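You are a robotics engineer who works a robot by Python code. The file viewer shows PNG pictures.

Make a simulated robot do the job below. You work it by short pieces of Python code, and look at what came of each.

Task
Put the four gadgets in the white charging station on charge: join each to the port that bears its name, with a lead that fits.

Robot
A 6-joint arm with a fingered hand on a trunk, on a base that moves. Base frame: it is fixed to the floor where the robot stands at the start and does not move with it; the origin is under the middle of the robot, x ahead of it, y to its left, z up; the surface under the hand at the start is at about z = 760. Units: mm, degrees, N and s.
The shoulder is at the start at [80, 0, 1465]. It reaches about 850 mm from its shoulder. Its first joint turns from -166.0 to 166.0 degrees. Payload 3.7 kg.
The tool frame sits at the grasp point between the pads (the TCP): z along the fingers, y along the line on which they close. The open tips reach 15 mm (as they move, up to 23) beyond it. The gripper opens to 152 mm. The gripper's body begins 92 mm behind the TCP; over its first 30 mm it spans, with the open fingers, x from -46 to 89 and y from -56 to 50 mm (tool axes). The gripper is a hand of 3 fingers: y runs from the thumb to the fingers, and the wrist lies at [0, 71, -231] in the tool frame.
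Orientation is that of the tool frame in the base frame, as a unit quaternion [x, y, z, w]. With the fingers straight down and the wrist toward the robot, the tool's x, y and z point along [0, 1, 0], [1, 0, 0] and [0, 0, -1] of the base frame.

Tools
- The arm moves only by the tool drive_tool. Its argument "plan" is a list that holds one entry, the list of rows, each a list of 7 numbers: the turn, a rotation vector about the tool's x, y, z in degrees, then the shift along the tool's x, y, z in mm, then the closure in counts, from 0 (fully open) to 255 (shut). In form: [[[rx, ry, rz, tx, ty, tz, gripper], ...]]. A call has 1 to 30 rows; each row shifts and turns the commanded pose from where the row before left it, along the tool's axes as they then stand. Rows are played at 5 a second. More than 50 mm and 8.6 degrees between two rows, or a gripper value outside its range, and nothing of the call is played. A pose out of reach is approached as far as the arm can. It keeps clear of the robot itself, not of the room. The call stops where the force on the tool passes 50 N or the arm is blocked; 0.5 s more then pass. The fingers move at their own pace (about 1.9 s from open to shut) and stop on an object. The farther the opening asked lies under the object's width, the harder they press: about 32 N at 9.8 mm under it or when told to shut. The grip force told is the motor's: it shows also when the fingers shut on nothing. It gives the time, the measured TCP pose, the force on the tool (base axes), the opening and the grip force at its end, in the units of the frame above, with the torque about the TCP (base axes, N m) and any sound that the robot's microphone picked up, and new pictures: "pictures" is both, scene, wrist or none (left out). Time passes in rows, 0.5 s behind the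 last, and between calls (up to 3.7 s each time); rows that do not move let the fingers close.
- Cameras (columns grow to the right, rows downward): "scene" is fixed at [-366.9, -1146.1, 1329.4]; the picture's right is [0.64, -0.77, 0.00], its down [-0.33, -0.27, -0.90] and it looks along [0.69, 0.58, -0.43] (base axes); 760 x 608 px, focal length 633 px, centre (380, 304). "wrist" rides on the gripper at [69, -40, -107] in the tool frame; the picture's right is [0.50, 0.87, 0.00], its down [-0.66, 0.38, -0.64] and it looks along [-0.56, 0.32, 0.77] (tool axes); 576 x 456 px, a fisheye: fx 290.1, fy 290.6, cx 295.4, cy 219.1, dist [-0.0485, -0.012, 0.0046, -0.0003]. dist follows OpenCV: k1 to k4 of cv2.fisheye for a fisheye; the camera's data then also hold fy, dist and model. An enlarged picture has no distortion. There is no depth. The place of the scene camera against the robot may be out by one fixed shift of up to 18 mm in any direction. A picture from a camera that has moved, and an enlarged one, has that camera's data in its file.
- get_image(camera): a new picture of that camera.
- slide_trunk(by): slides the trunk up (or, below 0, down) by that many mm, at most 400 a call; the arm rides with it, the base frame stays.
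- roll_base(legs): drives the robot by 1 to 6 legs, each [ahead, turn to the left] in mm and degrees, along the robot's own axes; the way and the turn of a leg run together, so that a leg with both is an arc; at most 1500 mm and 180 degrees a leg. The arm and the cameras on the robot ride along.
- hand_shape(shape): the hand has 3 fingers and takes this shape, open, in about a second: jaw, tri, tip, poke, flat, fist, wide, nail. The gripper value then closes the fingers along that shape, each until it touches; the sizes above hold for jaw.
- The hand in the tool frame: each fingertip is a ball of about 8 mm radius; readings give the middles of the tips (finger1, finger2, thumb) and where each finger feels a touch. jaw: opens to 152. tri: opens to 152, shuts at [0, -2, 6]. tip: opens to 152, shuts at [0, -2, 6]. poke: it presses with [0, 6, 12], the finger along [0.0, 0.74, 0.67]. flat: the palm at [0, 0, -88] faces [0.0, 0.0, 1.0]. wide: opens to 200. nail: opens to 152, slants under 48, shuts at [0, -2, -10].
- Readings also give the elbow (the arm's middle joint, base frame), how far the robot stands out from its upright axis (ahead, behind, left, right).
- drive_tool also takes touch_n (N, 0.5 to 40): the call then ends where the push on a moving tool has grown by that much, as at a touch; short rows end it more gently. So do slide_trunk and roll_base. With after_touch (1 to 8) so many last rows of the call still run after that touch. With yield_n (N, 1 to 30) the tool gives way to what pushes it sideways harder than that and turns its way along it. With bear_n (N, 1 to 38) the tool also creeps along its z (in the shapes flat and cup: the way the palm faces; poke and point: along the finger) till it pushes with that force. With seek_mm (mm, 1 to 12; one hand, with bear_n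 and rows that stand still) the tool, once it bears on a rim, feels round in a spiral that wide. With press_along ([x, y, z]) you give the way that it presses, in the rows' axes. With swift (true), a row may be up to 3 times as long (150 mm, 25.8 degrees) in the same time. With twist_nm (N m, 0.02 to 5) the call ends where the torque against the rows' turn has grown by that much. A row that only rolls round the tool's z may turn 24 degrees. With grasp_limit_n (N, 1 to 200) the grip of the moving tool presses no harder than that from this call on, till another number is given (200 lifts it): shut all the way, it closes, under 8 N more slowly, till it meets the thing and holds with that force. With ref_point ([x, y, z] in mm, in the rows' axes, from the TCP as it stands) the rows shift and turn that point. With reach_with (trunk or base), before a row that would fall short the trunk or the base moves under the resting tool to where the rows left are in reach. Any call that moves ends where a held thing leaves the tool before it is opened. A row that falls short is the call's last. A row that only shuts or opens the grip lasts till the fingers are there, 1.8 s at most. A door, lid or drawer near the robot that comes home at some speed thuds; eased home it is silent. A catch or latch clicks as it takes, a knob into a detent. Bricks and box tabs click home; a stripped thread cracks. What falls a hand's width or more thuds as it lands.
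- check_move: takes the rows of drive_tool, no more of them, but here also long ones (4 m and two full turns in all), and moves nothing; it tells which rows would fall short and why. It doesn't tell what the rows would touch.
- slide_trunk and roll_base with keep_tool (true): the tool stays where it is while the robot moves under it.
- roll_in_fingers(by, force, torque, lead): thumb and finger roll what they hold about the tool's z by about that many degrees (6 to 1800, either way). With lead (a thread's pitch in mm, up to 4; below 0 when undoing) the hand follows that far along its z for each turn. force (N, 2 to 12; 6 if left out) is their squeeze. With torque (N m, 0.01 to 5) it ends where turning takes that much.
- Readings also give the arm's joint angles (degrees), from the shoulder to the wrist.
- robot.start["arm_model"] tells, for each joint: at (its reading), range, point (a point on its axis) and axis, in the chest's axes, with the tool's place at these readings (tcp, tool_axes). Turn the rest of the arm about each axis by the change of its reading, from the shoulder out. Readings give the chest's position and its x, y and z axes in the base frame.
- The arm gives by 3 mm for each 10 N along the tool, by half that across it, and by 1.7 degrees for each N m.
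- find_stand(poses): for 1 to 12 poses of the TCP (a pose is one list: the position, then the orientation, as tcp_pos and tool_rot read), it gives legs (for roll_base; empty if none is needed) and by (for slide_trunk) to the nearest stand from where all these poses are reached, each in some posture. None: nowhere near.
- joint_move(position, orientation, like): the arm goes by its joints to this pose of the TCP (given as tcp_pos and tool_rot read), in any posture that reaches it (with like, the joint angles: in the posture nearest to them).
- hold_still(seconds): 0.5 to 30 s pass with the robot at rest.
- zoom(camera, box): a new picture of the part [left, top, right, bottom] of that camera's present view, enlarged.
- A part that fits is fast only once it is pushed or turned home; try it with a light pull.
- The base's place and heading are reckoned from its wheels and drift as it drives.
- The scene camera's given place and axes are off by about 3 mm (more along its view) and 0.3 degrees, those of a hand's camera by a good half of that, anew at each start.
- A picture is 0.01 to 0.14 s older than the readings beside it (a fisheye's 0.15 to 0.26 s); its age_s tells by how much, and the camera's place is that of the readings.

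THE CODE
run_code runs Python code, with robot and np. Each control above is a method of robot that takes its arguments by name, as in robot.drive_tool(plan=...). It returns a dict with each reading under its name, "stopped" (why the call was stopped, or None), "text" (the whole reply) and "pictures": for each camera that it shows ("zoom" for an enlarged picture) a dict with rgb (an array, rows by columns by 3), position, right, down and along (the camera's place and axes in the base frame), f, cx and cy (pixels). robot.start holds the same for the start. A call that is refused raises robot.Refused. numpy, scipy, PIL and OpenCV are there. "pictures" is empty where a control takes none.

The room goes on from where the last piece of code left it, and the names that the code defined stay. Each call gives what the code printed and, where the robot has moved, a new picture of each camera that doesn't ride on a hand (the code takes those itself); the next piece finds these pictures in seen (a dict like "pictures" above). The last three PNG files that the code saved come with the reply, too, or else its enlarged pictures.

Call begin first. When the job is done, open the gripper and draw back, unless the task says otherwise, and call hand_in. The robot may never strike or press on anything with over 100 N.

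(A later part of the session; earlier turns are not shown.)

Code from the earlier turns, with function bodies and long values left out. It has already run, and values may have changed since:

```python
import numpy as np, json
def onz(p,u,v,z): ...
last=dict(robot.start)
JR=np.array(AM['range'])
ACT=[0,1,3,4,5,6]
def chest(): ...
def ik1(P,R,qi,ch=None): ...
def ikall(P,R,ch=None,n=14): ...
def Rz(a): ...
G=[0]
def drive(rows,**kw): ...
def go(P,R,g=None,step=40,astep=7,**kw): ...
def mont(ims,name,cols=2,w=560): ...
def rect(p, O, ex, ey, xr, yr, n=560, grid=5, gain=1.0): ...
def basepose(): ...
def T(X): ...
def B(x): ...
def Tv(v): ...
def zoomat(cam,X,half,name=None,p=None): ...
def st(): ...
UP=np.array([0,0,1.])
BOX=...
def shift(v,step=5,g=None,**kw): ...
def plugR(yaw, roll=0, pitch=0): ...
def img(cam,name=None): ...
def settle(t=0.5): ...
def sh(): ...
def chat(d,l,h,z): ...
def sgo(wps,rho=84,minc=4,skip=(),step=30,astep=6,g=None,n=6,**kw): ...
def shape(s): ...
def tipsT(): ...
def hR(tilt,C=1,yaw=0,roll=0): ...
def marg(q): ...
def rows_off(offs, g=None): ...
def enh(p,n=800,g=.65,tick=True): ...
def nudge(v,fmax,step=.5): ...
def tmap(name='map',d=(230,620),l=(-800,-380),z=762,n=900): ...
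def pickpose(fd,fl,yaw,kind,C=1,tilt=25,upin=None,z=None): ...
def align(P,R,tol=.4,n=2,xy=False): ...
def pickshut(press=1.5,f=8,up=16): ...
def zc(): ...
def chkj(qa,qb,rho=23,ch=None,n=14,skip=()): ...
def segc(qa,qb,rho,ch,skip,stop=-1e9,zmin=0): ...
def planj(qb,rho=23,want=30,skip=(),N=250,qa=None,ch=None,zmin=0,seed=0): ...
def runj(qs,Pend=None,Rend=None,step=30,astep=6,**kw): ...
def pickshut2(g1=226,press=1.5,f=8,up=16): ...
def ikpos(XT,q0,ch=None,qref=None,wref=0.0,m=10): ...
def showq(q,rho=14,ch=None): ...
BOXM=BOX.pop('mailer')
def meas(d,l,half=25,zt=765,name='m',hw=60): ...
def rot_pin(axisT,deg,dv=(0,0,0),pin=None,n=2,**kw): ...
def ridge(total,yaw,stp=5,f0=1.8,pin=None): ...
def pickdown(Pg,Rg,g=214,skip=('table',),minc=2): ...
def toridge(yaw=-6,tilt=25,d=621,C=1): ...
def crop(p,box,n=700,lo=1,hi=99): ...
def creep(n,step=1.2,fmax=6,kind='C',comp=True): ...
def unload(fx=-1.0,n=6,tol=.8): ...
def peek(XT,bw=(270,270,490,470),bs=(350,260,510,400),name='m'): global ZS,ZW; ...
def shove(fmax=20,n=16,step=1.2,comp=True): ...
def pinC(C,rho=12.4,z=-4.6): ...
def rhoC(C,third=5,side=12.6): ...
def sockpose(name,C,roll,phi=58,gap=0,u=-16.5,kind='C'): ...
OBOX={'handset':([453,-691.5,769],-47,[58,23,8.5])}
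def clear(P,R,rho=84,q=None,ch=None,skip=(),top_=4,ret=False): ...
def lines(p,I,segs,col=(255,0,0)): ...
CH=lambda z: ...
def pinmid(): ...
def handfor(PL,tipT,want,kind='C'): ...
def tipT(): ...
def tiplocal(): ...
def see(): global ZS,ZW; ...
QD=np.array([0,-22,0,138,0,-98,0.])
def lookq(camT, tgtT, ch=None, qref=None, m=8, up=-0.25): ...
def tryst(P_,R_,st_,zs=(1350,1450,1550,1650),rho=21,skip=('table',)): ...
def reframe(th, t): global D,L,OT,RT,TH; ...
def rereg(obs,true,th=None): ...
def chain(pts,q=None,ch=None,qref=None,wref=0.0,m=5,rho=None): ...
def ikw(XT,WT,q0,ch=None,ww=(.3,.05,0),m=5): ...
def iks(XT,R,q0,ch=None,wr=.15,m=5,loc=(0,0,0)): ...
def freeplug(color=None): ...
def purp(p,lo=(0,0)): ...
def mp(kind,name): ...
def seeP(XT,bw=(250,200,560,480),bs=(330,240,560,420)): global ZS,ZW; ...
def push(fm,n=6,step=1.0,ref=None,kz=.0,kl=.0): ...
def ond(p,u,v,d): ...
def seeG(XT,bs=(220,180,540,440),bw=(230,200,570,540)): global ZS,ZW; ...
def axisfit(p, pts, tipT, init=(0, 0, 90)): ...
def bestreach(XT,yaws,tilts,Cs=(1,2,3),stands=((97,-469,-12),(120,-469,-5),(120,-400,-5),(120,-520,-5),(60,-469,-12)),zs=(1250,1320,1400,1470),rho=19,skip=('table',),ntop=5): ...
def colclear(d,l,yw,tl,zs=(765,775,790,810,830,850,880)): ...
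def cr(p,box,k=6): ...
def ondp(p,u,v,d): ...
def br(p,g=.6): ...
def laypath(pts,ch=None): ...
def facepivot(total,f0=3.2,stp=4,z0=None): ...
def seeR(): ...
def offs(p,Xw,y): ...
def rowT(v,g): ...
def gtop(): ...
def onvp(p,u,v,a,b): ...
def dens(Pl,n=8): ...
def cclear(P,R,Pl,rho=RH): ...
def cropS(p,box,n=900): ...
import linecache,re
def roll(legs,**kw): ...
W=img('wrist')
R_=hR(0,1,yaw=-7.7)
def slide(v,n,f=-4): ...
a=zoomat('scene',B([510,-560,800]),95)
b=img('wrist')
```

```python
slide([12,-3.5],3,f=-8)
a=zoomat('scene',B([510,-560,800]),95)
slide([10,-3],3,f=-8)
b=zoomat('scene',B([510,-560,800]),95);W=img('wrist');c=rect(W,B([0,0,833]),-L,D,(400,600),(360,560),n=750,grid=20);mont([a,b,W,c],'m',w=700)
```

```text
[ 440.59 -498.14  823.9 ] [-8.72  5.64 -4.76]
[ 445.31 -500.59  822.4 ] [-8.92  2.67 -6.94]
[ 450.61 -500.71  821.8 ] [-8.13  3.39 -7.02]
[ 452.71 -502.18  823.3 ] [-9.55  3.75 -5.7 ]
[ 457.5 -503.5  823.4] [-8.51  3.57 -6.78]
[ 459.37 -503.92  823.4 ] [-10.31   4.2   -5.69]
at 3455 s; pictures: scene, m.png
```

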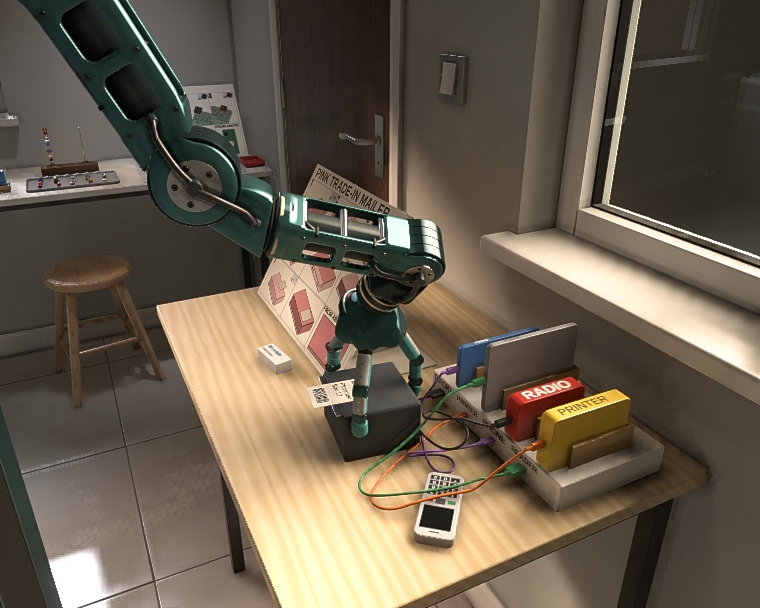

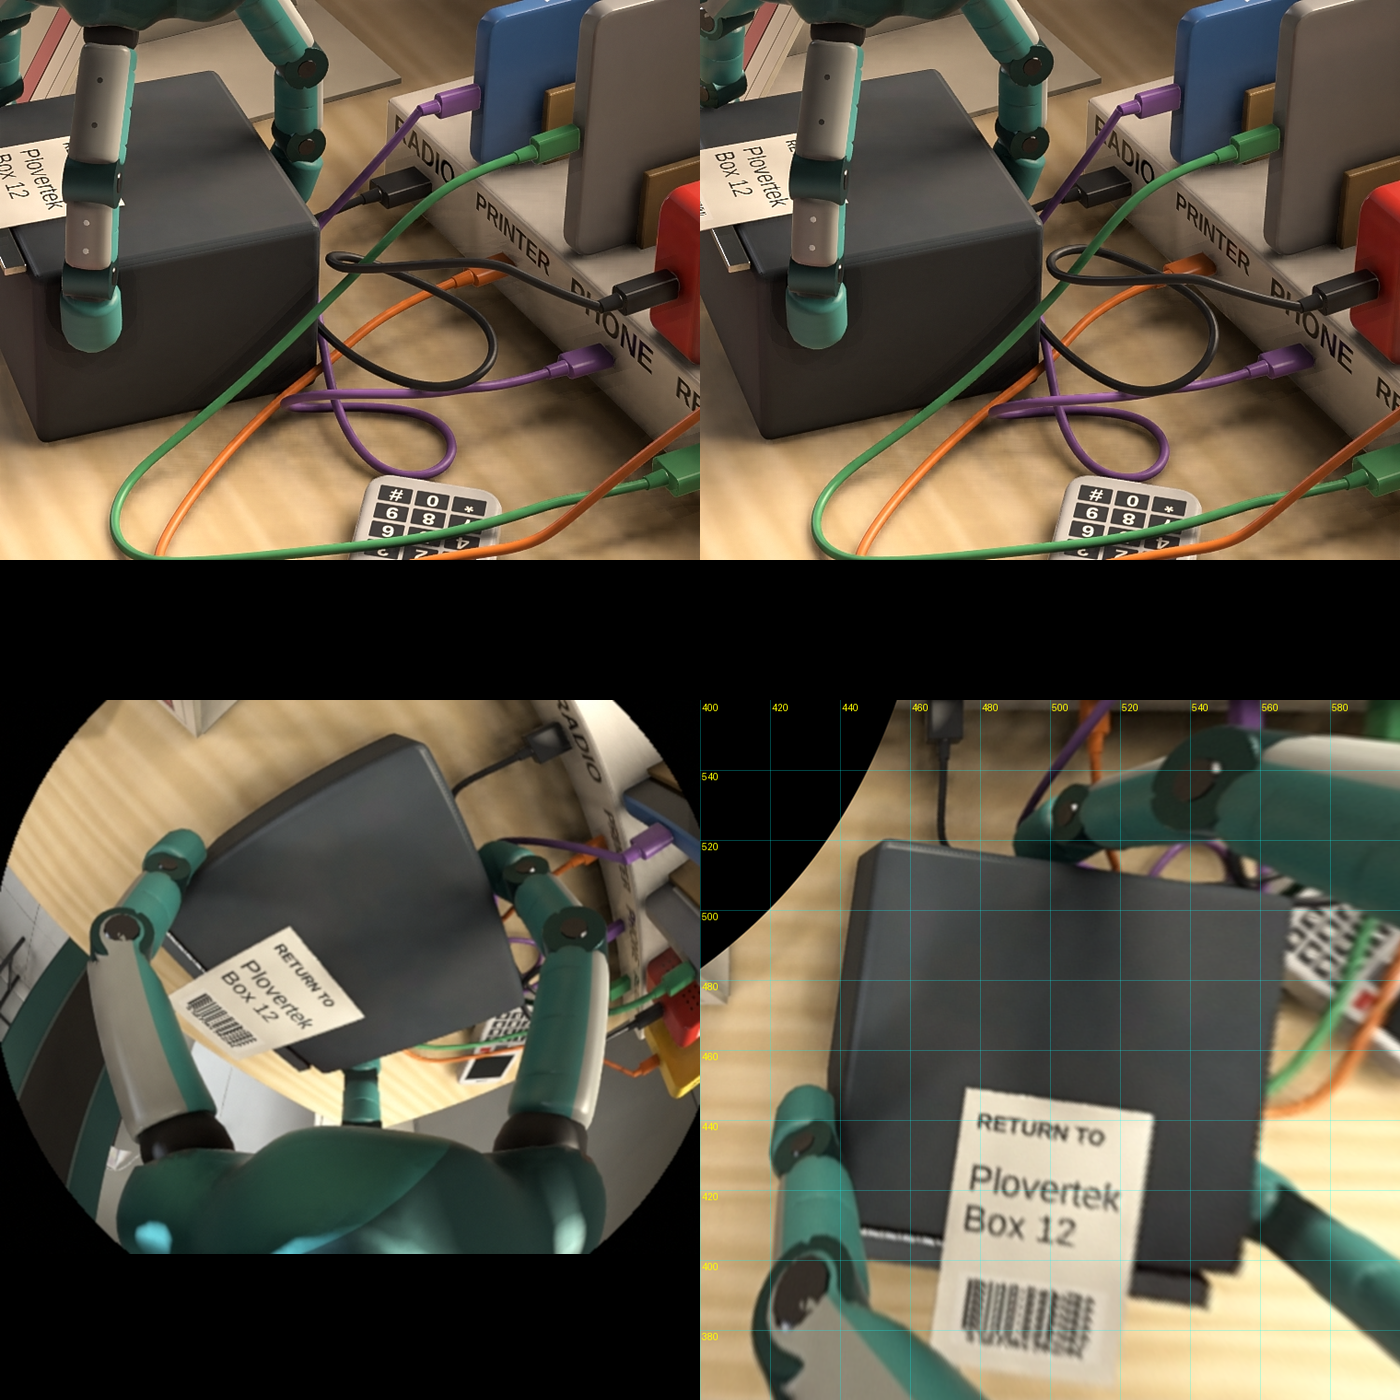

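```python
slide([4,-8],3,f=-8)
for kk in range(10):
    F=Tv(last['mean force'])
    if np.abs(F).max()<1.8: break
    shift(np.clip(F*[.15,.15,.25],-1.3,1.3),step=1);settle()
sh()
drive([[0,0,0,0,0,0,g] for g in (115,100,85,75,72,72)]);G[0]=72;settle();sh();print(tipsT())
b=zoomat('scene',B([510,-560,800]),95);W=img('wrist');c=rect(W,B([0,0,833]),-L,D,(400,600),(360,560),n=750,grid=20);mont([b,c],'m',w=750)
```

```text
[ 461.91 -507.26  823.3 ] [-6.59  5.07 -8.84]
[ 463.92 -508.43  823.8 ] [-6.26  5.27 -9.39]
[ 466.97 -511.8   822.7 ] [-5.46  5.09 -9.7 ]
T [ 466.99 -511.66  822.3 ] F [-2.15  1.26  0.01] w 127.7 gf 31.6 tips [[51.0, 29.0, 9.1], [-64.8, 37.7, 7.1], [0.0, -76.4, 6.1]] touch [[46.0, 25.6, 9.1], [-61.4, 32.7, 7.2], [-3.1, -72.9, -6.7]]
T [ 466.01 -511.12  822.7 ] F [ 0.4   0.4  -0.29] w 143.7 gf 0.1 tips [[69.1, 40.3, 6.1], [-68.8, 39.3, 6.0], [0.0, -79.8, 5.8]] touch None
[[ 545.24 -522.13  816.51]
 [ 417.3  -573.6   816.64]
 [ 435.69 -437.29  817.06]]
at 3474 s; pictures: scene, m.png
```

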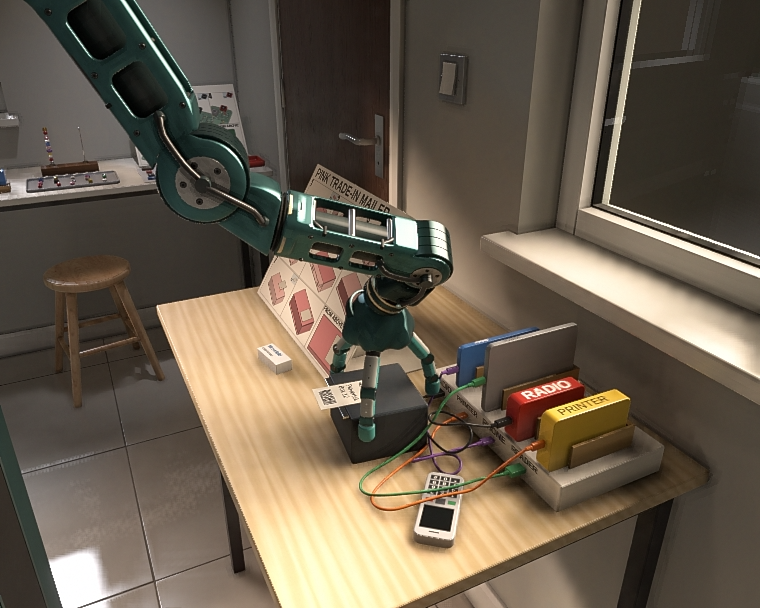

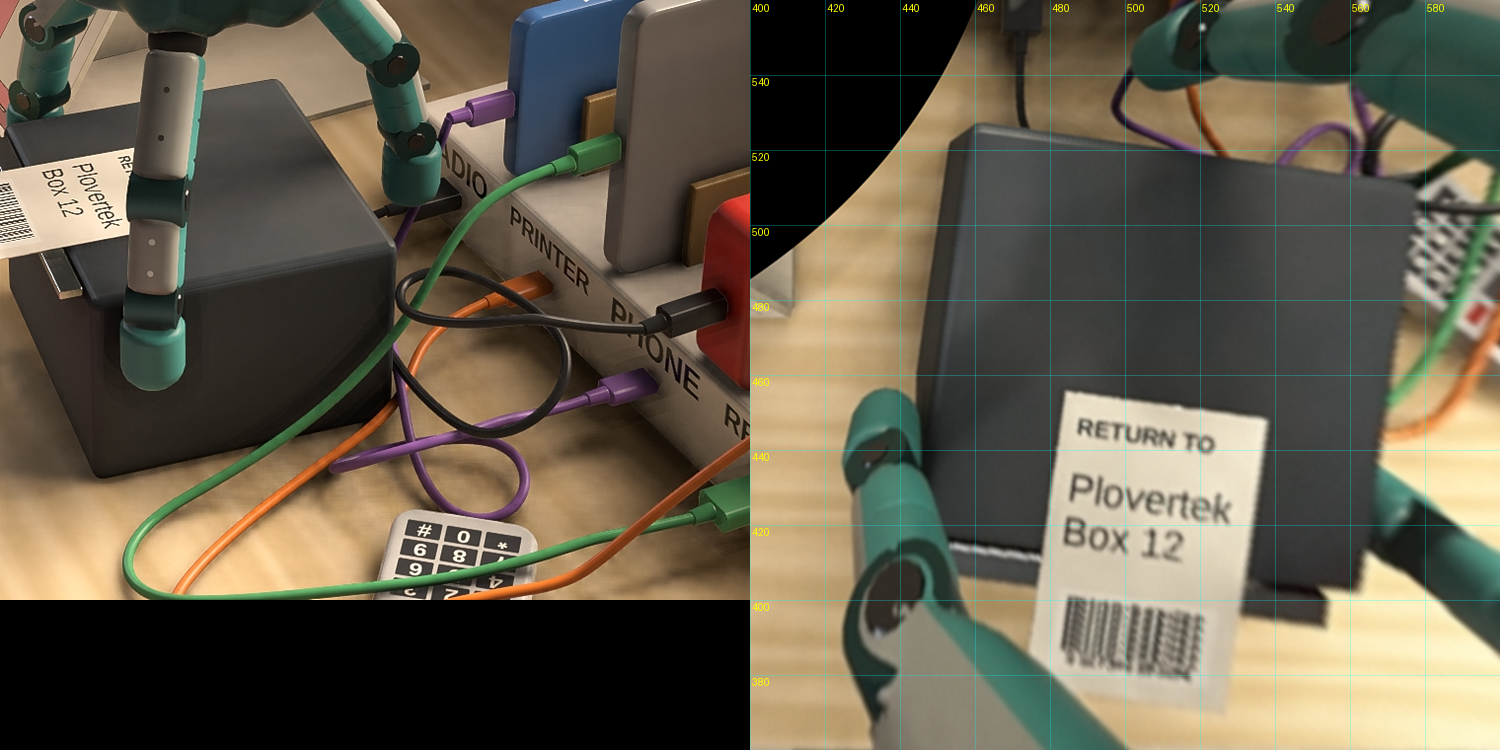

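```python
shift([-3,0,15],step=3,touch_n=3);shift([-2,0,30],step=4,touch_n=3);settle();sh()
for kx in ('disp','label','bar'): BOX.pop(kx,None)
OBOX['disp2']=([464.6,-511,797],-7.7,[55,61,38]);OBOX['label2']=([405,-503,834],-7.7,[32,55,4])
sgo([(B([400,-470,895]),hR(10,1,yaw=-5))],rho=82,step=12,astep=3);settle();st()
S=img('scene')
a=rect(S,B([0,0,833]),-L,D,(420,640),(350,570),n=700,grid=20);b=zoomat('scene',B([510,-590,800]),110)
mont([a,b],'m',w=750)
```

```text
T [ 462.66 -511.    867.1 ] F [0.01 0.37 0.34] w 143.7 gf 0.2 tips [[69.1, 40.3, 6.1], [-68.8, 39.3, 6.0], [0.0, -79.8, 5.8]] touch None
worst ((20.2, 'label2', 'f2.0.0.0'), array([ 452.21, -504.16,  871.75])) ikerr 0.0 q [  -0.01   -3.55    0.    100.86   34.51 -110.51   58.56]
T [ 399.14 -470.32  896.1 ] zdir [ 0.17 -0.02 -0.98] ydir [ 0.41 -0.91  0.09] F [0.38 0.5  0.6 ] w 143.7 gf 0.0 q [0.0, -3.8, 0.0, 101.4, 34.6, -110.7, 59.0]
at 3482 s; pictures: scene, m.png
```

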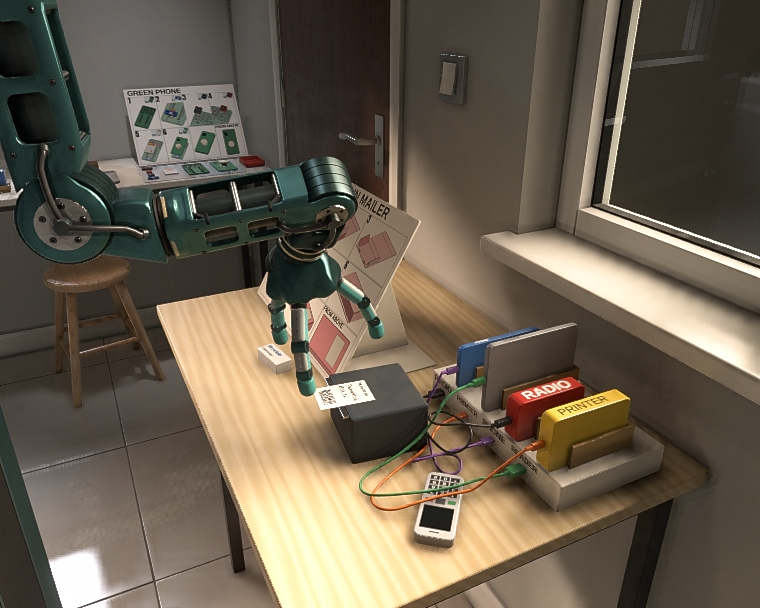

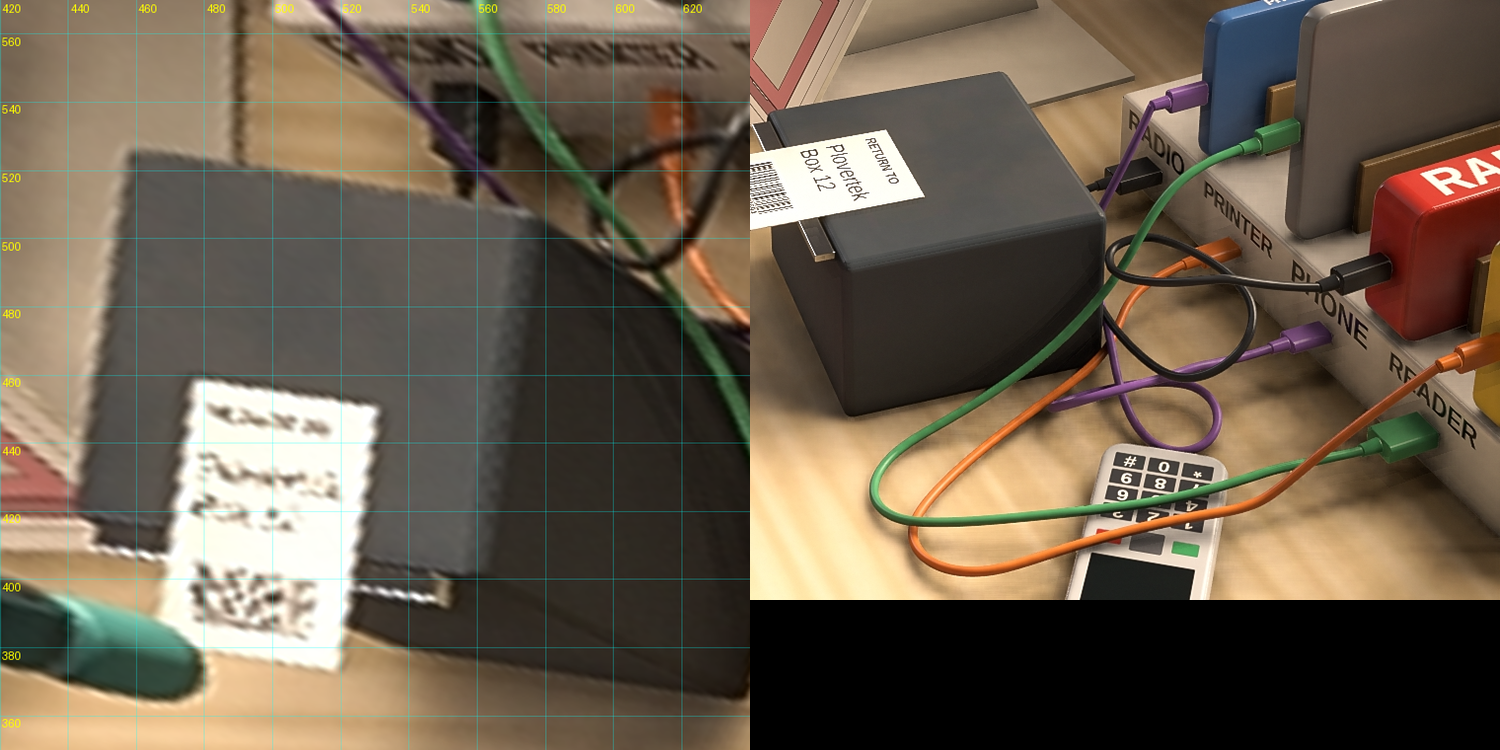

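```python
items=sorted([(int(kx[4:]),''.join(vx[2])) for kx,vx in linecache.cache.items() if re.fullmatch(r'code\d+',kx) and len(vx)>2])
print([i for i,s in items if 'BOXM' in s],BOXM)
print([(i,re.findall(r'trunk\([^)]*\)',s)) for i,s in items if 'trunk(-' in s])
print([(i,re.findall(r'roll\(\[[^)]*\)',s)) for i,s in items if 'roll([' in s])
print(robot.start['text'])
print(JR,ACT)
```

```text
[154, 616] ([88, -800, 756.0], [366, -478, 763.0])
[(37, ['trunk(by,keep=True)', 'trunk(by=by,keep_tool=keep)', 'trunk(-80)']), (42, ['trunk(-80)']), (49, ['trunk(-50)', 'trunk(130)']), (60, ['trunk(-dz,keep=False)']), (73, ['trunk(-dz/2,keep=False)', 'trunk(-dz/2,keep=False)']), (93, ['trunk(-130)']), (97, ['trunk(-30)']), (231, ['trunk(-100)']), (237, ['trunk(-40)']), (282, ['trunk(-125,keep=True)']), (300, ['trunk(-105,keep=False)']), (323, ['trunk(-75)']), (369, ['trunk(-75)']), (586, ['trunk(-65)']), (616, ["trunk(-' in s])"])]
[(24, ['roll([[0,-113.8]])', 'roll([[420,0]])', 'roll([[0,90]])']), (70, ['roll([[-150,0]])']), (71, ['roll([[-200,0]])']), (81, ['roll([[170,0]])', 'roll([[170,0]])']), (97, ['roll([[0,t]],**kw)', 'roll([[dist,0]],**kw)', 'roll([[0,(h-basepose()']), (263, ['roll([[-230,0]])']), (269, ['roll([[0,90-basepose()', 'roll([[950,0]])']), (272, ['roll([[70,0]])', 'roll([[0,-basepose()', 'roll([[470-basepose()', 'roll([[0,-90-basepose()']), (276, ['roll([[150,0]])', 'roll([[0,-110-basepose()', 'roll([[45,0]])']), (292, ['roll([[-110,0]])', 'roll([[0,-82]])']), (293, ['roll([[670,0]])', 'roll([[0,90-basepose()']), (294, ['roll([[0,90-basepose()', 'roll([[-(basepose()', 'roll([[0,-10-basepose()']), (295, ['roll([[0,a-h0]])', 'roll([[np.hypot(-462-l0,95-d0)']), (296, ['roll([[36,0]])', 'roll([[0,-12-basepose()']), (300, ['roll([[-62,0]])']), (304, ['roll([[72,0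]])']), (413, ['roll([[-60,0]],keep_tool=True)']), (616, ["roll([' in s])"])]
clock: 0.0
tcp_pos: [360.7, -478.1, 1122.7]
tool_rot: [0.707, 0.707, 0.0, -0.001]
wrist_force: [0.1, -0.3, 0.2]
wrist_torque: [-0.02, 0.01, 0.01]
grip_width: 151.6
grip_force: 0.0
shape: jaw
fingertips: [[72.3, 41.8, 6.1], [-73.4, 42.1, 6.0], [0.2, -83.5, 6.2]]
joint angles: [53.7, 68.8, 0.0, 24.6, -34.9, -115.2, -62.7]
elbow: [277.5, -268.4, 1373.9]
trunk travel left (down, up): [-825.0, 15.0]
robot x, y, heading: [-1.4, 0.4, -0.2]
stands out: [492.0, 268.0, 304.0, 564.0]
chest position: [0.3, -0.5, 1464.2]
chest axes: [[1.0, 0.0, 0.0], [0.0, 1.0, 0.0002], [0.0, -0.0002, 1.0]]
[[-164.  164.]
 [ -66.  124.]
 [   0.    0.]
 [   2.  147.]
 [-164.  164.]
 [-115.   55.]
 [-172.  172.]] [0, 1, 3, 4, 5, 6]
at 3482 s; pictures: none, as the robot has not moved
```

```python
dd_=dict(items)
print(dd_[71]);print(dd_[72]);print(dd_[73]);print(dd_[74][:600])
print(QD)
sgo([(B([330,-460,915]),hR(15,1,yaw=-5))],rho=82,step=15,astep=3)
shape('jaw');G[0]=200;drive([[0,0,0,0,0,0,200]]*6);settle();sh()
qs,c=planj(QD,25,60)
```

```text
r=roll([[-200,0]]);settle(1);st()
W=img('wrist');z=zoom('wrist',[220,100,400,280]);bright(z,'z1');z2=zoom('wrist',[300,145,370,215]);bright(z2,'z2');ZB0=z2
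print(T(onz(z,575*.64,387*.64,20)))

bc=np.array([*basepose()[:2],0.])
az=np.radians(34);er=np.array([np.cos(az),np.sin(az),0]);et=np.array([-np.sin(az),np.cos(az),0])
print(T(onz(z,400*.64,460*.64,250))-bc,T(onz(z,513*.64,415*.64,180))-bc)
Xb=bc+er*310+[0,0,200]
    print(a,B_[i],e[i],'r',X@er,'t'
[  0. -22.   0. 138.   0. -98.   0.]
worst ((45.8, 'label2', 'f2.0.0.0'), array([ 387.62, -468.6 ,  899.25])) ikerr 0.0 q [   2.25  -18.79    0.    118.27   34.32 -109.42   55.02]
T [ 329.08 -461.08  913.7 ] F [-0.06 -0.03  0.02] w 33.3 gf 0.2 tips [[20.9, 12.0, 6.5], [-21.2, 12.0, 5.9], [0.0, -25.2, 5.5]] touch None
plan clear 76.6 [array([  0., -22.,   0., 138.,   0., -98.,   0.])] [array([ 424.26, -539.14, 1044.13])]
at 3488 s; pictures: scene
```

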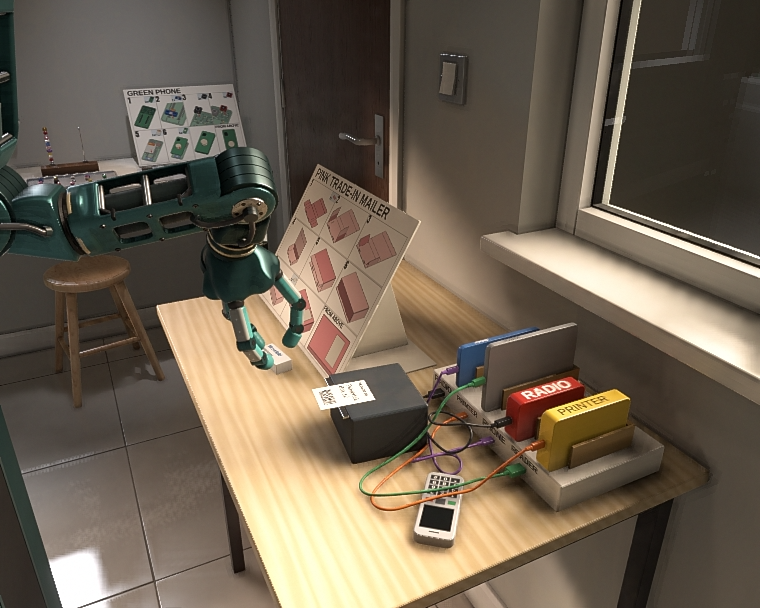

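```python
runj(qs,step=25,astep=5);st()
roll([[-240,0]]);print(last['stands out'])
bp=basepose()
qv=lookq([bp[0]+330,bp[1]-260,1000],[bp[0]+100,bp[1]-230,237])
qs,c=planj(qv,25,60)
```

```text
T [ 423.1  -538.19 1046.  ] zdir [ 0.83 -0.17 -0.53] ydir [ 0.52 -0.11  0.85] F [ 0.15  0.83 -0.2 ] w 33.3 gf 0.1 q [0.2, -21.9, 0.0, 138.3, 0.1, -98.5, -0.5]
roll None [-202.02 -405.68  -12.3 ]
[420.0, 268.0, 304.0, 304.0]
[  56.   -2.    0.   95.   43. -102.   68.] cam [ 128. -665. 1000.] aim err 0.0 tip [  67. -655.  882.] (189.8, 'table', 'f3.0.0.0')
plan clear 172.6 [array([  56.,   -2.,    0.,   95.,   43., -102.,   68.])] [array([  66.94, -655.16,  881.66])]
at 3494 s; pictures: scene
```

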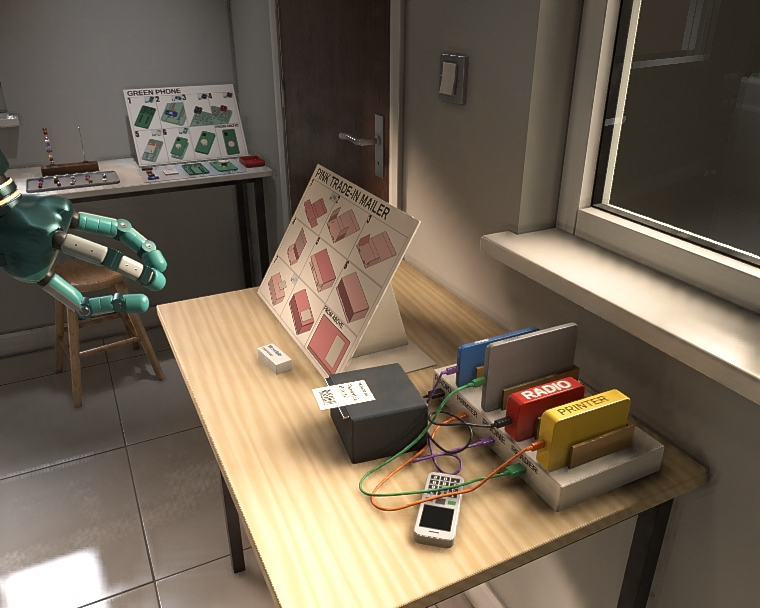

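```python
runj(qs,step=25,astep=5);G[0]=0;drive([[0,0,0,0,0,0,0]]*8);settle();st()
W=img('wrist');WM=W;enh(W,1000).save('zw.png')
z=zoomat('wrist',B([bp[0]+60,bp[1]-220,237]),90,None,W);enh(z,900).save('zs.png');ZM=z
def bmap(p,z=238,xr=(-450,450),yr=(-450,450),n=900,grid=50,gain=1.3):
    # picture in the robot's own axes: up = ahead, right = -left
    x,y,h=last['robot x, y, heading'];M=Rz(h)
    return rect(p,np.array([x,y,z]),-M[:,1],M[:,0],yr,xr,n=n,grid=grid,gain=gain)
bmap(W).save('m.png')
```

```text
T [  66.19 -655.01  881.2 ] zdir [ 0.15 -0.08 -0.99] ydir [-0.68 -0.73 -0.05] F [-1.24 -0.49  1.1 ] w 151.9 gf 0.0 q [56.4, -2.1, 0.0, 94.3, 43.0, -101.9, 67.1]
at 3506 s; pictures: scene, zw.png, zs.png, m.png
```

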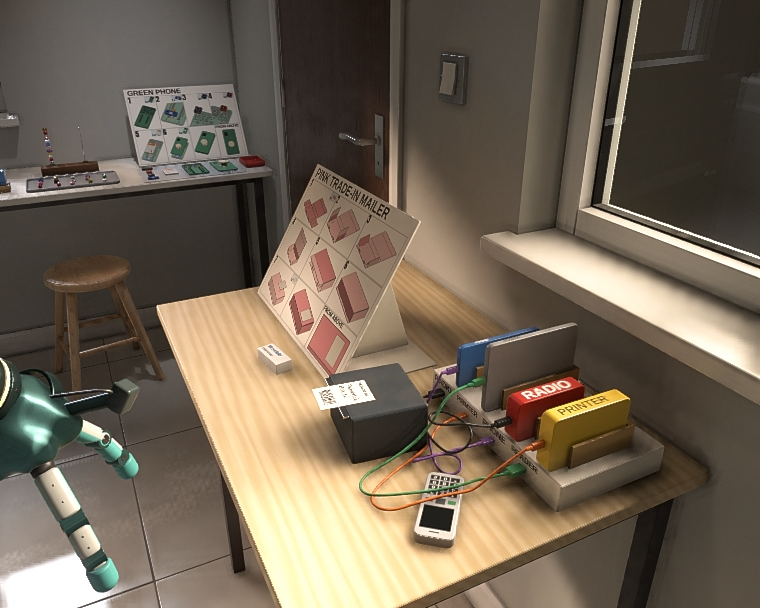

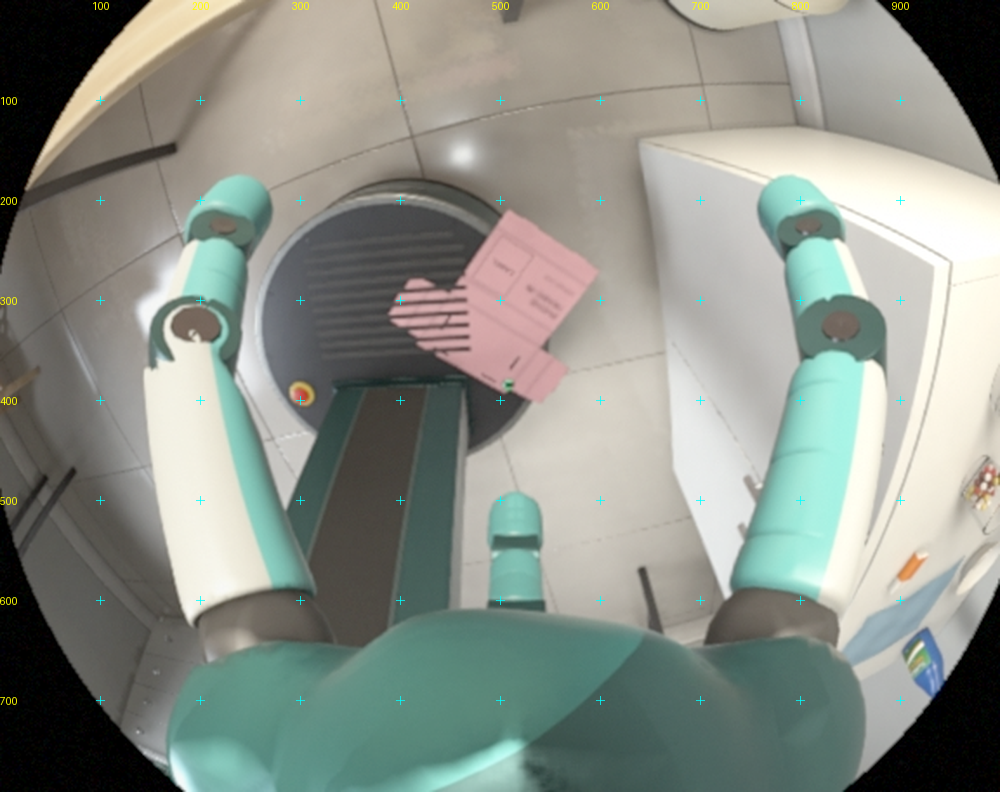

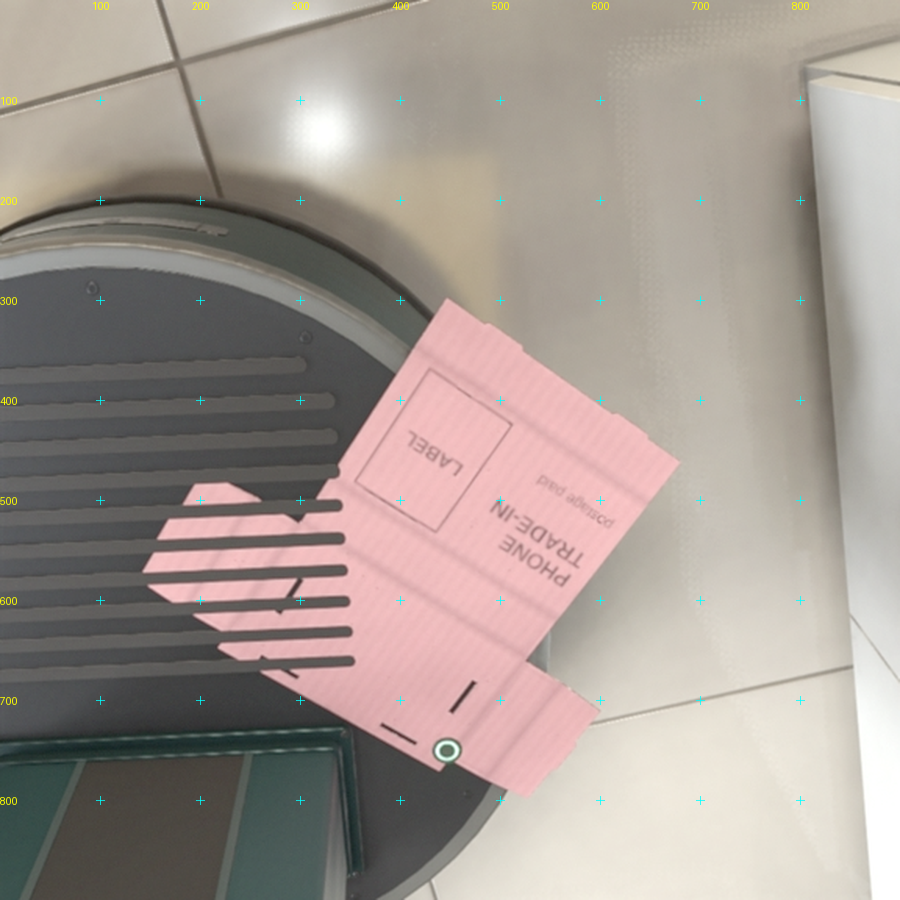

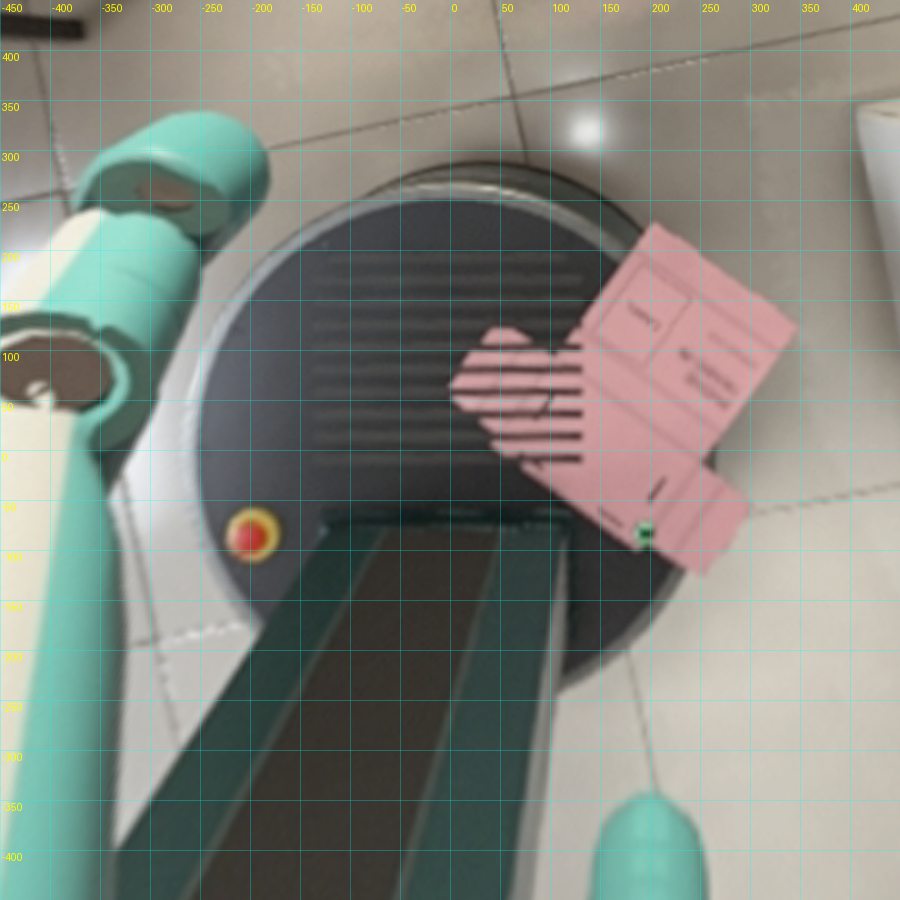

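```python
def RB():
    x,y,h=last['robot x, y, heading'];return np.array([x,y,0.]),Rz(h)
def Wd(v): o,M=RB();return o+M@np.array(v,float)
def Wv(v): return RB()[1]@np.array(v,float)
def Rb_(X): o,M=RB();return M.T@(np.array(X)-o)
kz=ZM['rgb'].shape[1]/900
CORN={}
for nm,uv in {'lidL':(447,298),'lidR':(680,463),'creaseL':(413,350),'flapR1':(600,712),'flapR2':(528,797),'farR':(440,771),'farL':(218,648),'flapL1':(142,573),'flapL2':(195,483),'notchR':(527,660)}.items():
    CORN[nm]=Rb_(onz(ZM,uv[0]*kz,uv[1]*kz,238));print(nm,CORN[nm].round(1))
ew=CORN['lidL']-CORN['lidR'];print('width',np.linalg.norm(ew));ew/=np.linalg.norm(ew)
eu=np.array([-ew[1],ew[0],0]);print(eu,'len',(CORN['farR']-CORN['lidR'])@eu)
def Rpl(u,yup,pitch=0):
    u=np.array(u,float);f=np.radians(pitch);z=u*np.cos(f)-UP*np.sin(f);y=(UP*np.cos(f)+u*np.sin(f))*yup
    return np.c_[np.cross(y,z),y,z]
c0,C0=chest()
Xg=CORN['lidR']+ew*55+eu*34
print(Xg,np.hypot(*Xg[:2]))
for yup in (1,-1):
  for pit in (0,20):
    for dz_ in (0,25):
      R_=RB()[1]@Rpl(Rz(dz_)@eu,yup,pit)
      for zz in (650,750):
        ch=(np.array([c0[0],c0[1],zz]),C0)
        print(yup,pit,dz_,zz,[(q.round().tolist(),round(marg(q))) for q in ikall(Wd(Xg),R_,ch,n=8)])
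```

```text
lidL [ 227.4 -204.2  238. ]
lidR [ 121.7 -349.3  238. ]
creaseL [ 198.  -182.9  238. ]
flapR1 [ -57.8 -304.2  238. ]
flapR2 [-127.2 -253.3  238. ]
farR [-101.4 -189.3  238. ]
farL [  4.6 -42.1 238. ]
flapL1 [ 61.2   0.6 238. ]
flapL2 [120.6 -41.9 238. ]
notchR [ -14.2 -252.2  238. ]
width 179.5254920921687
[-0.81  0.59  0.  ] len 274.5465231701398
[ 126.63 -284.86  238.  ] 311.7348917286145
1 0 0 650 []
1 0 0 750 []
1 0 25 650 []
1 0 25 750 []
1 20 0 650 []
1 20 0 750 [([63.0, 29.0, 0.0, 50.0, -14.0, -106.0, 152.0], 9)]
1 20 25 650 []
1 20 25 750 [([54.0, 18.0, 0.0, 68.0, -21.0, -108.0, 135.0], 7)]
-1 0 0 650 []
-1 0 0 750 []
-1 0 25 650 []
-1 0 25 750 []
-1 20 0 650 []
-1 20 0 750 []
-1 20 25 650 []
-1 20 25 750 []
at 3506 s; pictures: none, as the robot has not moved
```

```python
import time as _t
t0=_t.time();res=[]
seeds=[[60,25,0,55,-15,-106,150],[60,25,0,55,40,-106,-30],[60,25,0,55,-50,-106,60],[60,25,0,55,50,-106,-100],[60,25,0,55,15,-106,-150],[30,30,0,40,-60,-90,0],[90,30,0,40,60,-90,0]]
for yup in (1,-1):
  for pit in (0,10,20,35):
    for az in (-60,-30,0,30,60,90):
      R_=RB()[1]@Rpl(Rz(az)@eu,yup,pit);best=None
      for zz in (660,720,780,840,900):
        ch=(np.array([c0[0],c0[1],zz]),C0)
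        for s0 in seeds:
            q,e=ik1(Wd(Xg),R_,np.array(s0,float),ch)
            if e<1 and (best is None or marg(q)>best[0]): best=(round(marg(q)),zz,q.round().tolist())
      if best: print(yup,pit,az,best)
print(_t.time()-t0)
```

```text
1 0 30 (6, 720, [48.0, 25.0, 0.0, 46.0, -33.0, -109.0, 138.0])
1 0 60 (21, 780, [37.0, 11.0, 0.0, 54.0, -42.0, -94.0, 128.0])
1 0 90 (43, 840, [28.0, -2.0, 0.0, 54.0, -53.0, -72.0, 125.0])
1 10 0 (7, 720, [62.0, 36.0, 0.0, 35.0, -17.0, -108.0, 154.0])
1 10 30 (19, 780, [50.0, 25.0, 0.0, 40.0, -27.0, -96.0, 141.0])
1 10 60 (34, 840, [39.0, 12.0, 0.0, 46.0, -35.0, -81.0, 130.0])
1 10 90 (43, 840, [33.0, -8.0, 0.0, 71.0, -42.0, -72.0, 110.0])
1 20 -60 (2, 720, [87.0, 35.0, 0.0, 46.0, 5.0, -110.0, -170.0])
1 20 -30 (1, 720, [75.0, 35.0, 0.0, 46.0, -5.0, -110.0, 171.0])
1 20 0 (17, 780, [63.0, 33.0, 0.0, 35.0, -13.0, -95.0, 155.0])
1 20 30 (31, 840, [52.0, 26.0, 0.0, 33.0, -21.0, -82.0, 141.0])
1 20 60 (31, 840, [43.0, 6.0, 0.0, 65.0, -28.0, -84.0, 119.0])
1 20 90 (55, 900, [39.0, -5.0, 0.0, 61.0, -35.0, -60.0, 106.0])
1 35 -60 (2, 780, [86.0, 25.0, 0.0, 60.0, 3.0, -100.0, -170.0])
1 35 -30 (2, 780, [76.0, 25.0, 0.0, 60.0, -3.0, -100.0, 170.0])
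1 35 0 (20, 840, [66.0, 24.0, 0.0, 49.0, -7.0, -85.0, 152.0])
1 35 30 (37, 900, [57.0, 20.0, 0.0, 39.0, -12.0, -70.0, 134.0])
1 35 60 (43, 900, [51.0, 4.0, 0.0, 63.0, -15.0, -72.0, 111.0])
1 35 90 (50, 900, [51.0, -9.0, 0.0, 77.0, -16.0, -65.0, 82.0])
-1 0 90 (2, 660, [28.0, -8.0, 0.0, 71.0, -125.0, -113.0, -73.0])
-1 10 90 (8, 660, [26.0, -11.0, 0.0, 84.0, -117.0, -107.0, -80.0])
-1 20 90 (12, 660, [25.0, -14.0, 0.0, 96.0, -109.0, -103.0, -86.0])
-1 35 90 (18, 660, [29.0, -15.0, 0.0, 111.0, -96.0, -97.0, -96.0])
122.41422700881958
at 3506 s; pictures: none, as the robot has not moved
```

```python
rect(WM,B([0,0,0]),-L,D,(-500,1300),(-1300,500),n=900,grid=100,gain=1.3).save('m.png')
def Rplace(az,pitch=0,yaw=0):
    # plate u along +d (turned by yaw), pitched down by pitch; inside face up; tool z turned by az in the plate's plane
    Rp=plugR(yaw,0,-pitch);u,w,n=Rp.T
    z=u*np.cos(np.radians(az))-w*np.sin(np.radians(az));y=-n
    return np.c_[np.cross(y,z),y,z]
t0=_t.time()
for az in (15,30):
  for st_ in ((-300,-385,0),(-300,-250,-20),(-300,-150,-30),(-380,-480,0)):
    for zz in (1000,1150,1300):
        ch=chat(*st_,zz);out=[]
        for s0 in ([20,10,0,80,0,-60,150],[20,10,0,80,-40,-60,150],[20,10,0,80,40,-60,-150],[20,10,0,80,150,-30,0],[20,10,0,80,-150,-30,0]):
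            q,e=ik1(B([142,-670,762]),Rplace(az),np.array(s0,float),ch)
            if e<1 and not any(np.abs(q-o).max()<3 for o in out): out.append(q)
        print(az,st_,zz,[(q.round().astype(int).tolist(),round(marg(q))) for q in out])
print(_t.time()-t0)
```

```text
15 (-300, -385, 0) 1000 [([58, -5, 0, 110, 132, -45, 69], 32), ([58, -5, 0, 110, -48, 45, -111], 10)]
15 (-300, -385, 0) 1150 [([58, -1, 0, 72, 146, -71, 43], 18)]
15 (-300, -385, 0) 1300 []
15 (-300, -250, -20) 1000 [([47, 11, 0, 91, 132, -53, 73], 32), ([47, 11, 0, 91, -48, 53, -107], 2)]
15 (-300, -250, -20) 1150 [([47, 19, 0, 45, 143, -82, 45], 21)]
15 (-300, -250, -20) 1300 []
15 (-300, -150, -30) 1000 [([40, 26, 0, 67, 134, -62, 69], 30)]
15 (-300, -150, -30) 1150 []
15 (-300, -150, -30) 1300 []
15 (-380, -480, 0) 1000 [([31, -7, 0, 112, 154, -28, 33], 10), ([31, -7, 0, 112, -26, 28, -147], 25)]
15 (-380, -480, 0) 1150 []
15 (-380, -480, 0) 1300 []
30 (-300, -385, 0) 1000 [([46, -10, 0, 115, -26, 29, -146], 26), ([46, -10, 0, 115, 154, -29, 34], 10)]
30 (-300, -385, 0) 1150 []
30 (-300, -385, 0) 1300 []
30 (-300, -250, -20) 1000 [([39, 4, 0, 99, 141, -36, 52], 23), ([39, 4, 0, 99, -39, 36, -128], 19)]
30 (-300, -250, -20) 1150 [([39, 10, 0, 59, 156, -67, 29], 8)]
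30 (-300, -250, -20) 1300 []
30 (-300, -150, -30) 1000 [([35, 18, 0, 80, 141, -44, 54], 23), ([35, 18, 0, 80, -39, 44, -126], 11)]
30 (-300, -150, -30) 1150 []
30 (-300, -150, -30) 1300 []
30 (-380, -480, 0) 1000 [([17, -7, 0, 112, 22, 27, 152], 20), ([17, -7, 0, 112, -158, -27, -28], 6)]
30 (-380, -480, 0) 1150 []
30 (-380, -480, 0) 1300 []
6.775435209274292
at 3506 s; pictures: m.png
```

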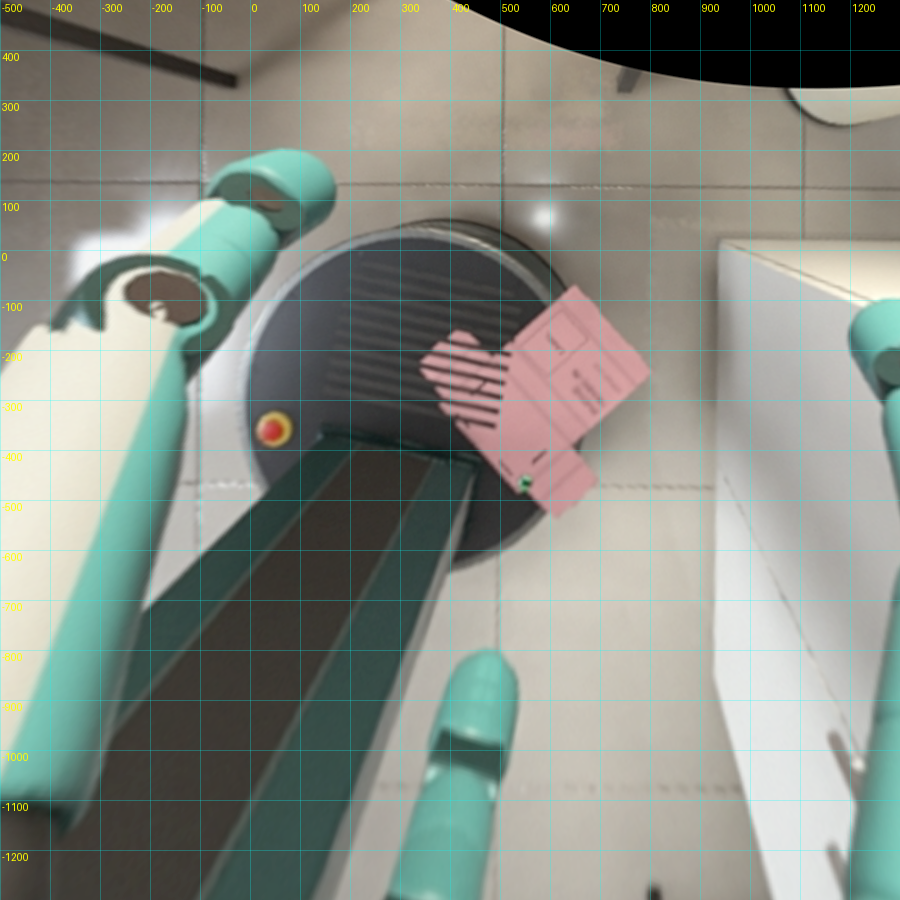

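```python
BOX['fridge']=([-900,-1500,0],[40,-855,1900])
G[0]=170;drive([[0,0,0,0,0,0,170]]*6)
qs,c=planj(np.array([30,-5,0,100,20,-102,80.]),40,60);runj(qs,step=25,astep=5)
roll([[-98,0]]);roll([[0,-basepose()[2]]]);settle();st()
c0,C0=chest()
AZ=20;PIT=15
Xg=CORN['lidR']+ew*58+eu*36
Rpk=RB()[1]@Rpl(Rz(AZ)@eu,1,PIT);zh=Wv(Rz(AZ)@eu)
for zz in (760,790,820):
    ch=(np.array([c0[0],c0[1],zz]),C0)
    for back in (85,0):
        q,e=ik1(Wd(Xg)-zh*back,Rpk,np.array([52,26,0,45,-22,-95,143.]),ch);print(zz,back,q.round(),round(e,1),round(marg(q)),clear(Wd(Xg)-zh*back,Rpk,40,q,ch,top_=2))
print(sh())
```

```text
plan clear 127.4 [array([  30.,   -5.,    0.,  100.,   20., -102.,   80.])] [array([  60.63, -606.5 ,  876.02])]
roll None [-300.93 -386.79  -12.1 ]
roll None [-299.13 -384.1     0.  ]
T [   1.01 -526.29  876.4 ] zdir [-0.14 -0.3  -0.94] ydir [-0.25 -0.91  0.33] F [0.03 0.14 0.4 ] w 50.2 gf 0.0 q [30.2, -5.1, 0.0, 100.2, 19.9, -102.3, 80.0]
760 85 [ 48.  45.   0.  13. -18. -88. 153.] 12.6 11 [(44.0, 'fridge', 'cam'), (273.3, 'table', 'upper')]
760 0 [  54.   23.    0.   54.  -21. -105.  142.] 0.0 10 [(67.5, 'fridge', 'cam'), (364.6, 'table', 'upper')]
790 85 [ 48.  43.   0.  13. -17. -84. 153.] 27.7 11 [(44.0, 'fridge', 'cam'), (266.5, 'table', 'upper')]
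790 0 [ 54.  27.   0.  39. -21. -95. 145.] 0.0 20 [(67.5, 'fridge', 'cam'), (344.6, 'table', 'upper')]
820 85 [ 48.  41.   0.  13. -17. -80. 154.] 43.4 11 [(44.0, 'fridge', 'cam'), (260.9, 'table', 'upper')]
820 0 [ 54.  36.   0.  13. -21. -79. 151.] 5.2 11 [(67.5, 'fridge', 'cam'), (299.4, 'table', 'upper')]
T [   1.01 -526.29  876.4 ] F [ 0.11 -0.12  0.27] w 50.2 gf 0.0 tips [[29.1, 17.4, 6.1], [-28.6, 17.2, 6.3], [0.7, -34.1, 6.0]] touch None
None
at 3514 s; pictures: scene
```

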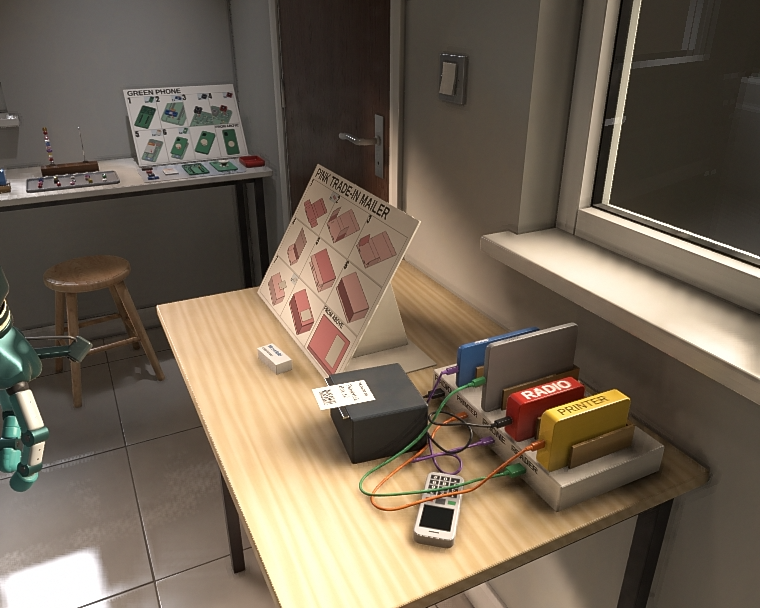

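```python
roll([[0,15]]);settle()
c0,C0=chest()
AZ=27;PIT=18
Xg=CORN['lidR']+ew*58+eu*36
Rpk=RB()[1]@Rpl(Rz(AZ)@eu,1,PIT);zh=Wv(Rz(AZ)@eu)
for zz in (770,790,810):
    ch=(np.array([c0[0],c0[1],zz]),C0)
    for back in (80,40,0):
        P_=Wd(Xg)-Rpk[:,2]*back
        q,e=ik1(P_,Rpk,np.array([52,26,0,45,-22,-95,143.]),ch);print(zz,back,q.round(),round(e,1),round(marg(q)),clear(P_,Rpk,50,q,ch,top_=2))
ch=(np.array([c0[0],c0[1],785]),C0)
Ppre=Wd(Xg)-Rpk[:,2]*80
qpre,e=ik1(Ppre,Rpk,np.array([52,26,0,45,-22,-95,143.]),ch);print(qpre,e,Rb_(Ppre))
qs,c=planj(qpre,50,60)
```

```text
roll None [-298.8  -385.81   15.2 ]
770 80 [  46.   31.    0.   46.  -19. -103.  143.] 0.0 12 [(170.2, 'fridge', 'cam'), (279.4, 'table', 'fore')]
770 40 [  49.   24.    0.   55.  -20. -104.  140.] 0.0 11 [(157.7, 'fridge', 'cam'), (308.0, 'table', 'fore')]
770 0 [  52.   19.    0.   61.  -22. -103.  136.] 0.0 12 [(152.3, 'fridge', 'cam'), (334.6, 'table', 'fore')]
790 80 [ 46.  34.   0.  36. -19. -96. 146.] 0.0 19 [(170.2, 'fridge', 'cam'), (265.2, 'table', 'fore')]
790 40 [ 49.  26.   0.  47. -20. -98. 142.] 0.0 17 [(157.7, 'fridge', 'cam'), (301.1, 'table', 'fore')]
790 0 [ 52.  20.   0.  54. -22. -98. 138.] 0.0 17 [(152.3, 'fridge', 'cam'), (330.9, 'table', 'fore')]
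810 80 [ 46.  42.   0.  13. -19. -82. 150.] 1.7 11 [(170.2, 'fridge', 'cam'), (221.7, 'table', 'upper')]
810 40 [ 49.  30.   0.  35. -20. -91. 145.] 0.0 24 [(157.7, 'fridge', 'cam'), (285.2, 'table', 'fore')]
810 0 [ 52.  23.   0.  44. -21. -92. 141.] 0.0 23 [(152.3, 'fridge', 'cam'), (320.8, 'table', 'fore')]
[ 45.66  32.89   0.    38.61 -18.6  -97.72 145.18] 2.0026532106900333e-13 [ 201.91 -293.24  262.72]
plan clear 160.0 [array([ 46.,  33.,   0.,  39., -19., -98., 145.])] [array([ -27.06, -615.84,  949.02])]
at 3516 s; pictures: scene
```

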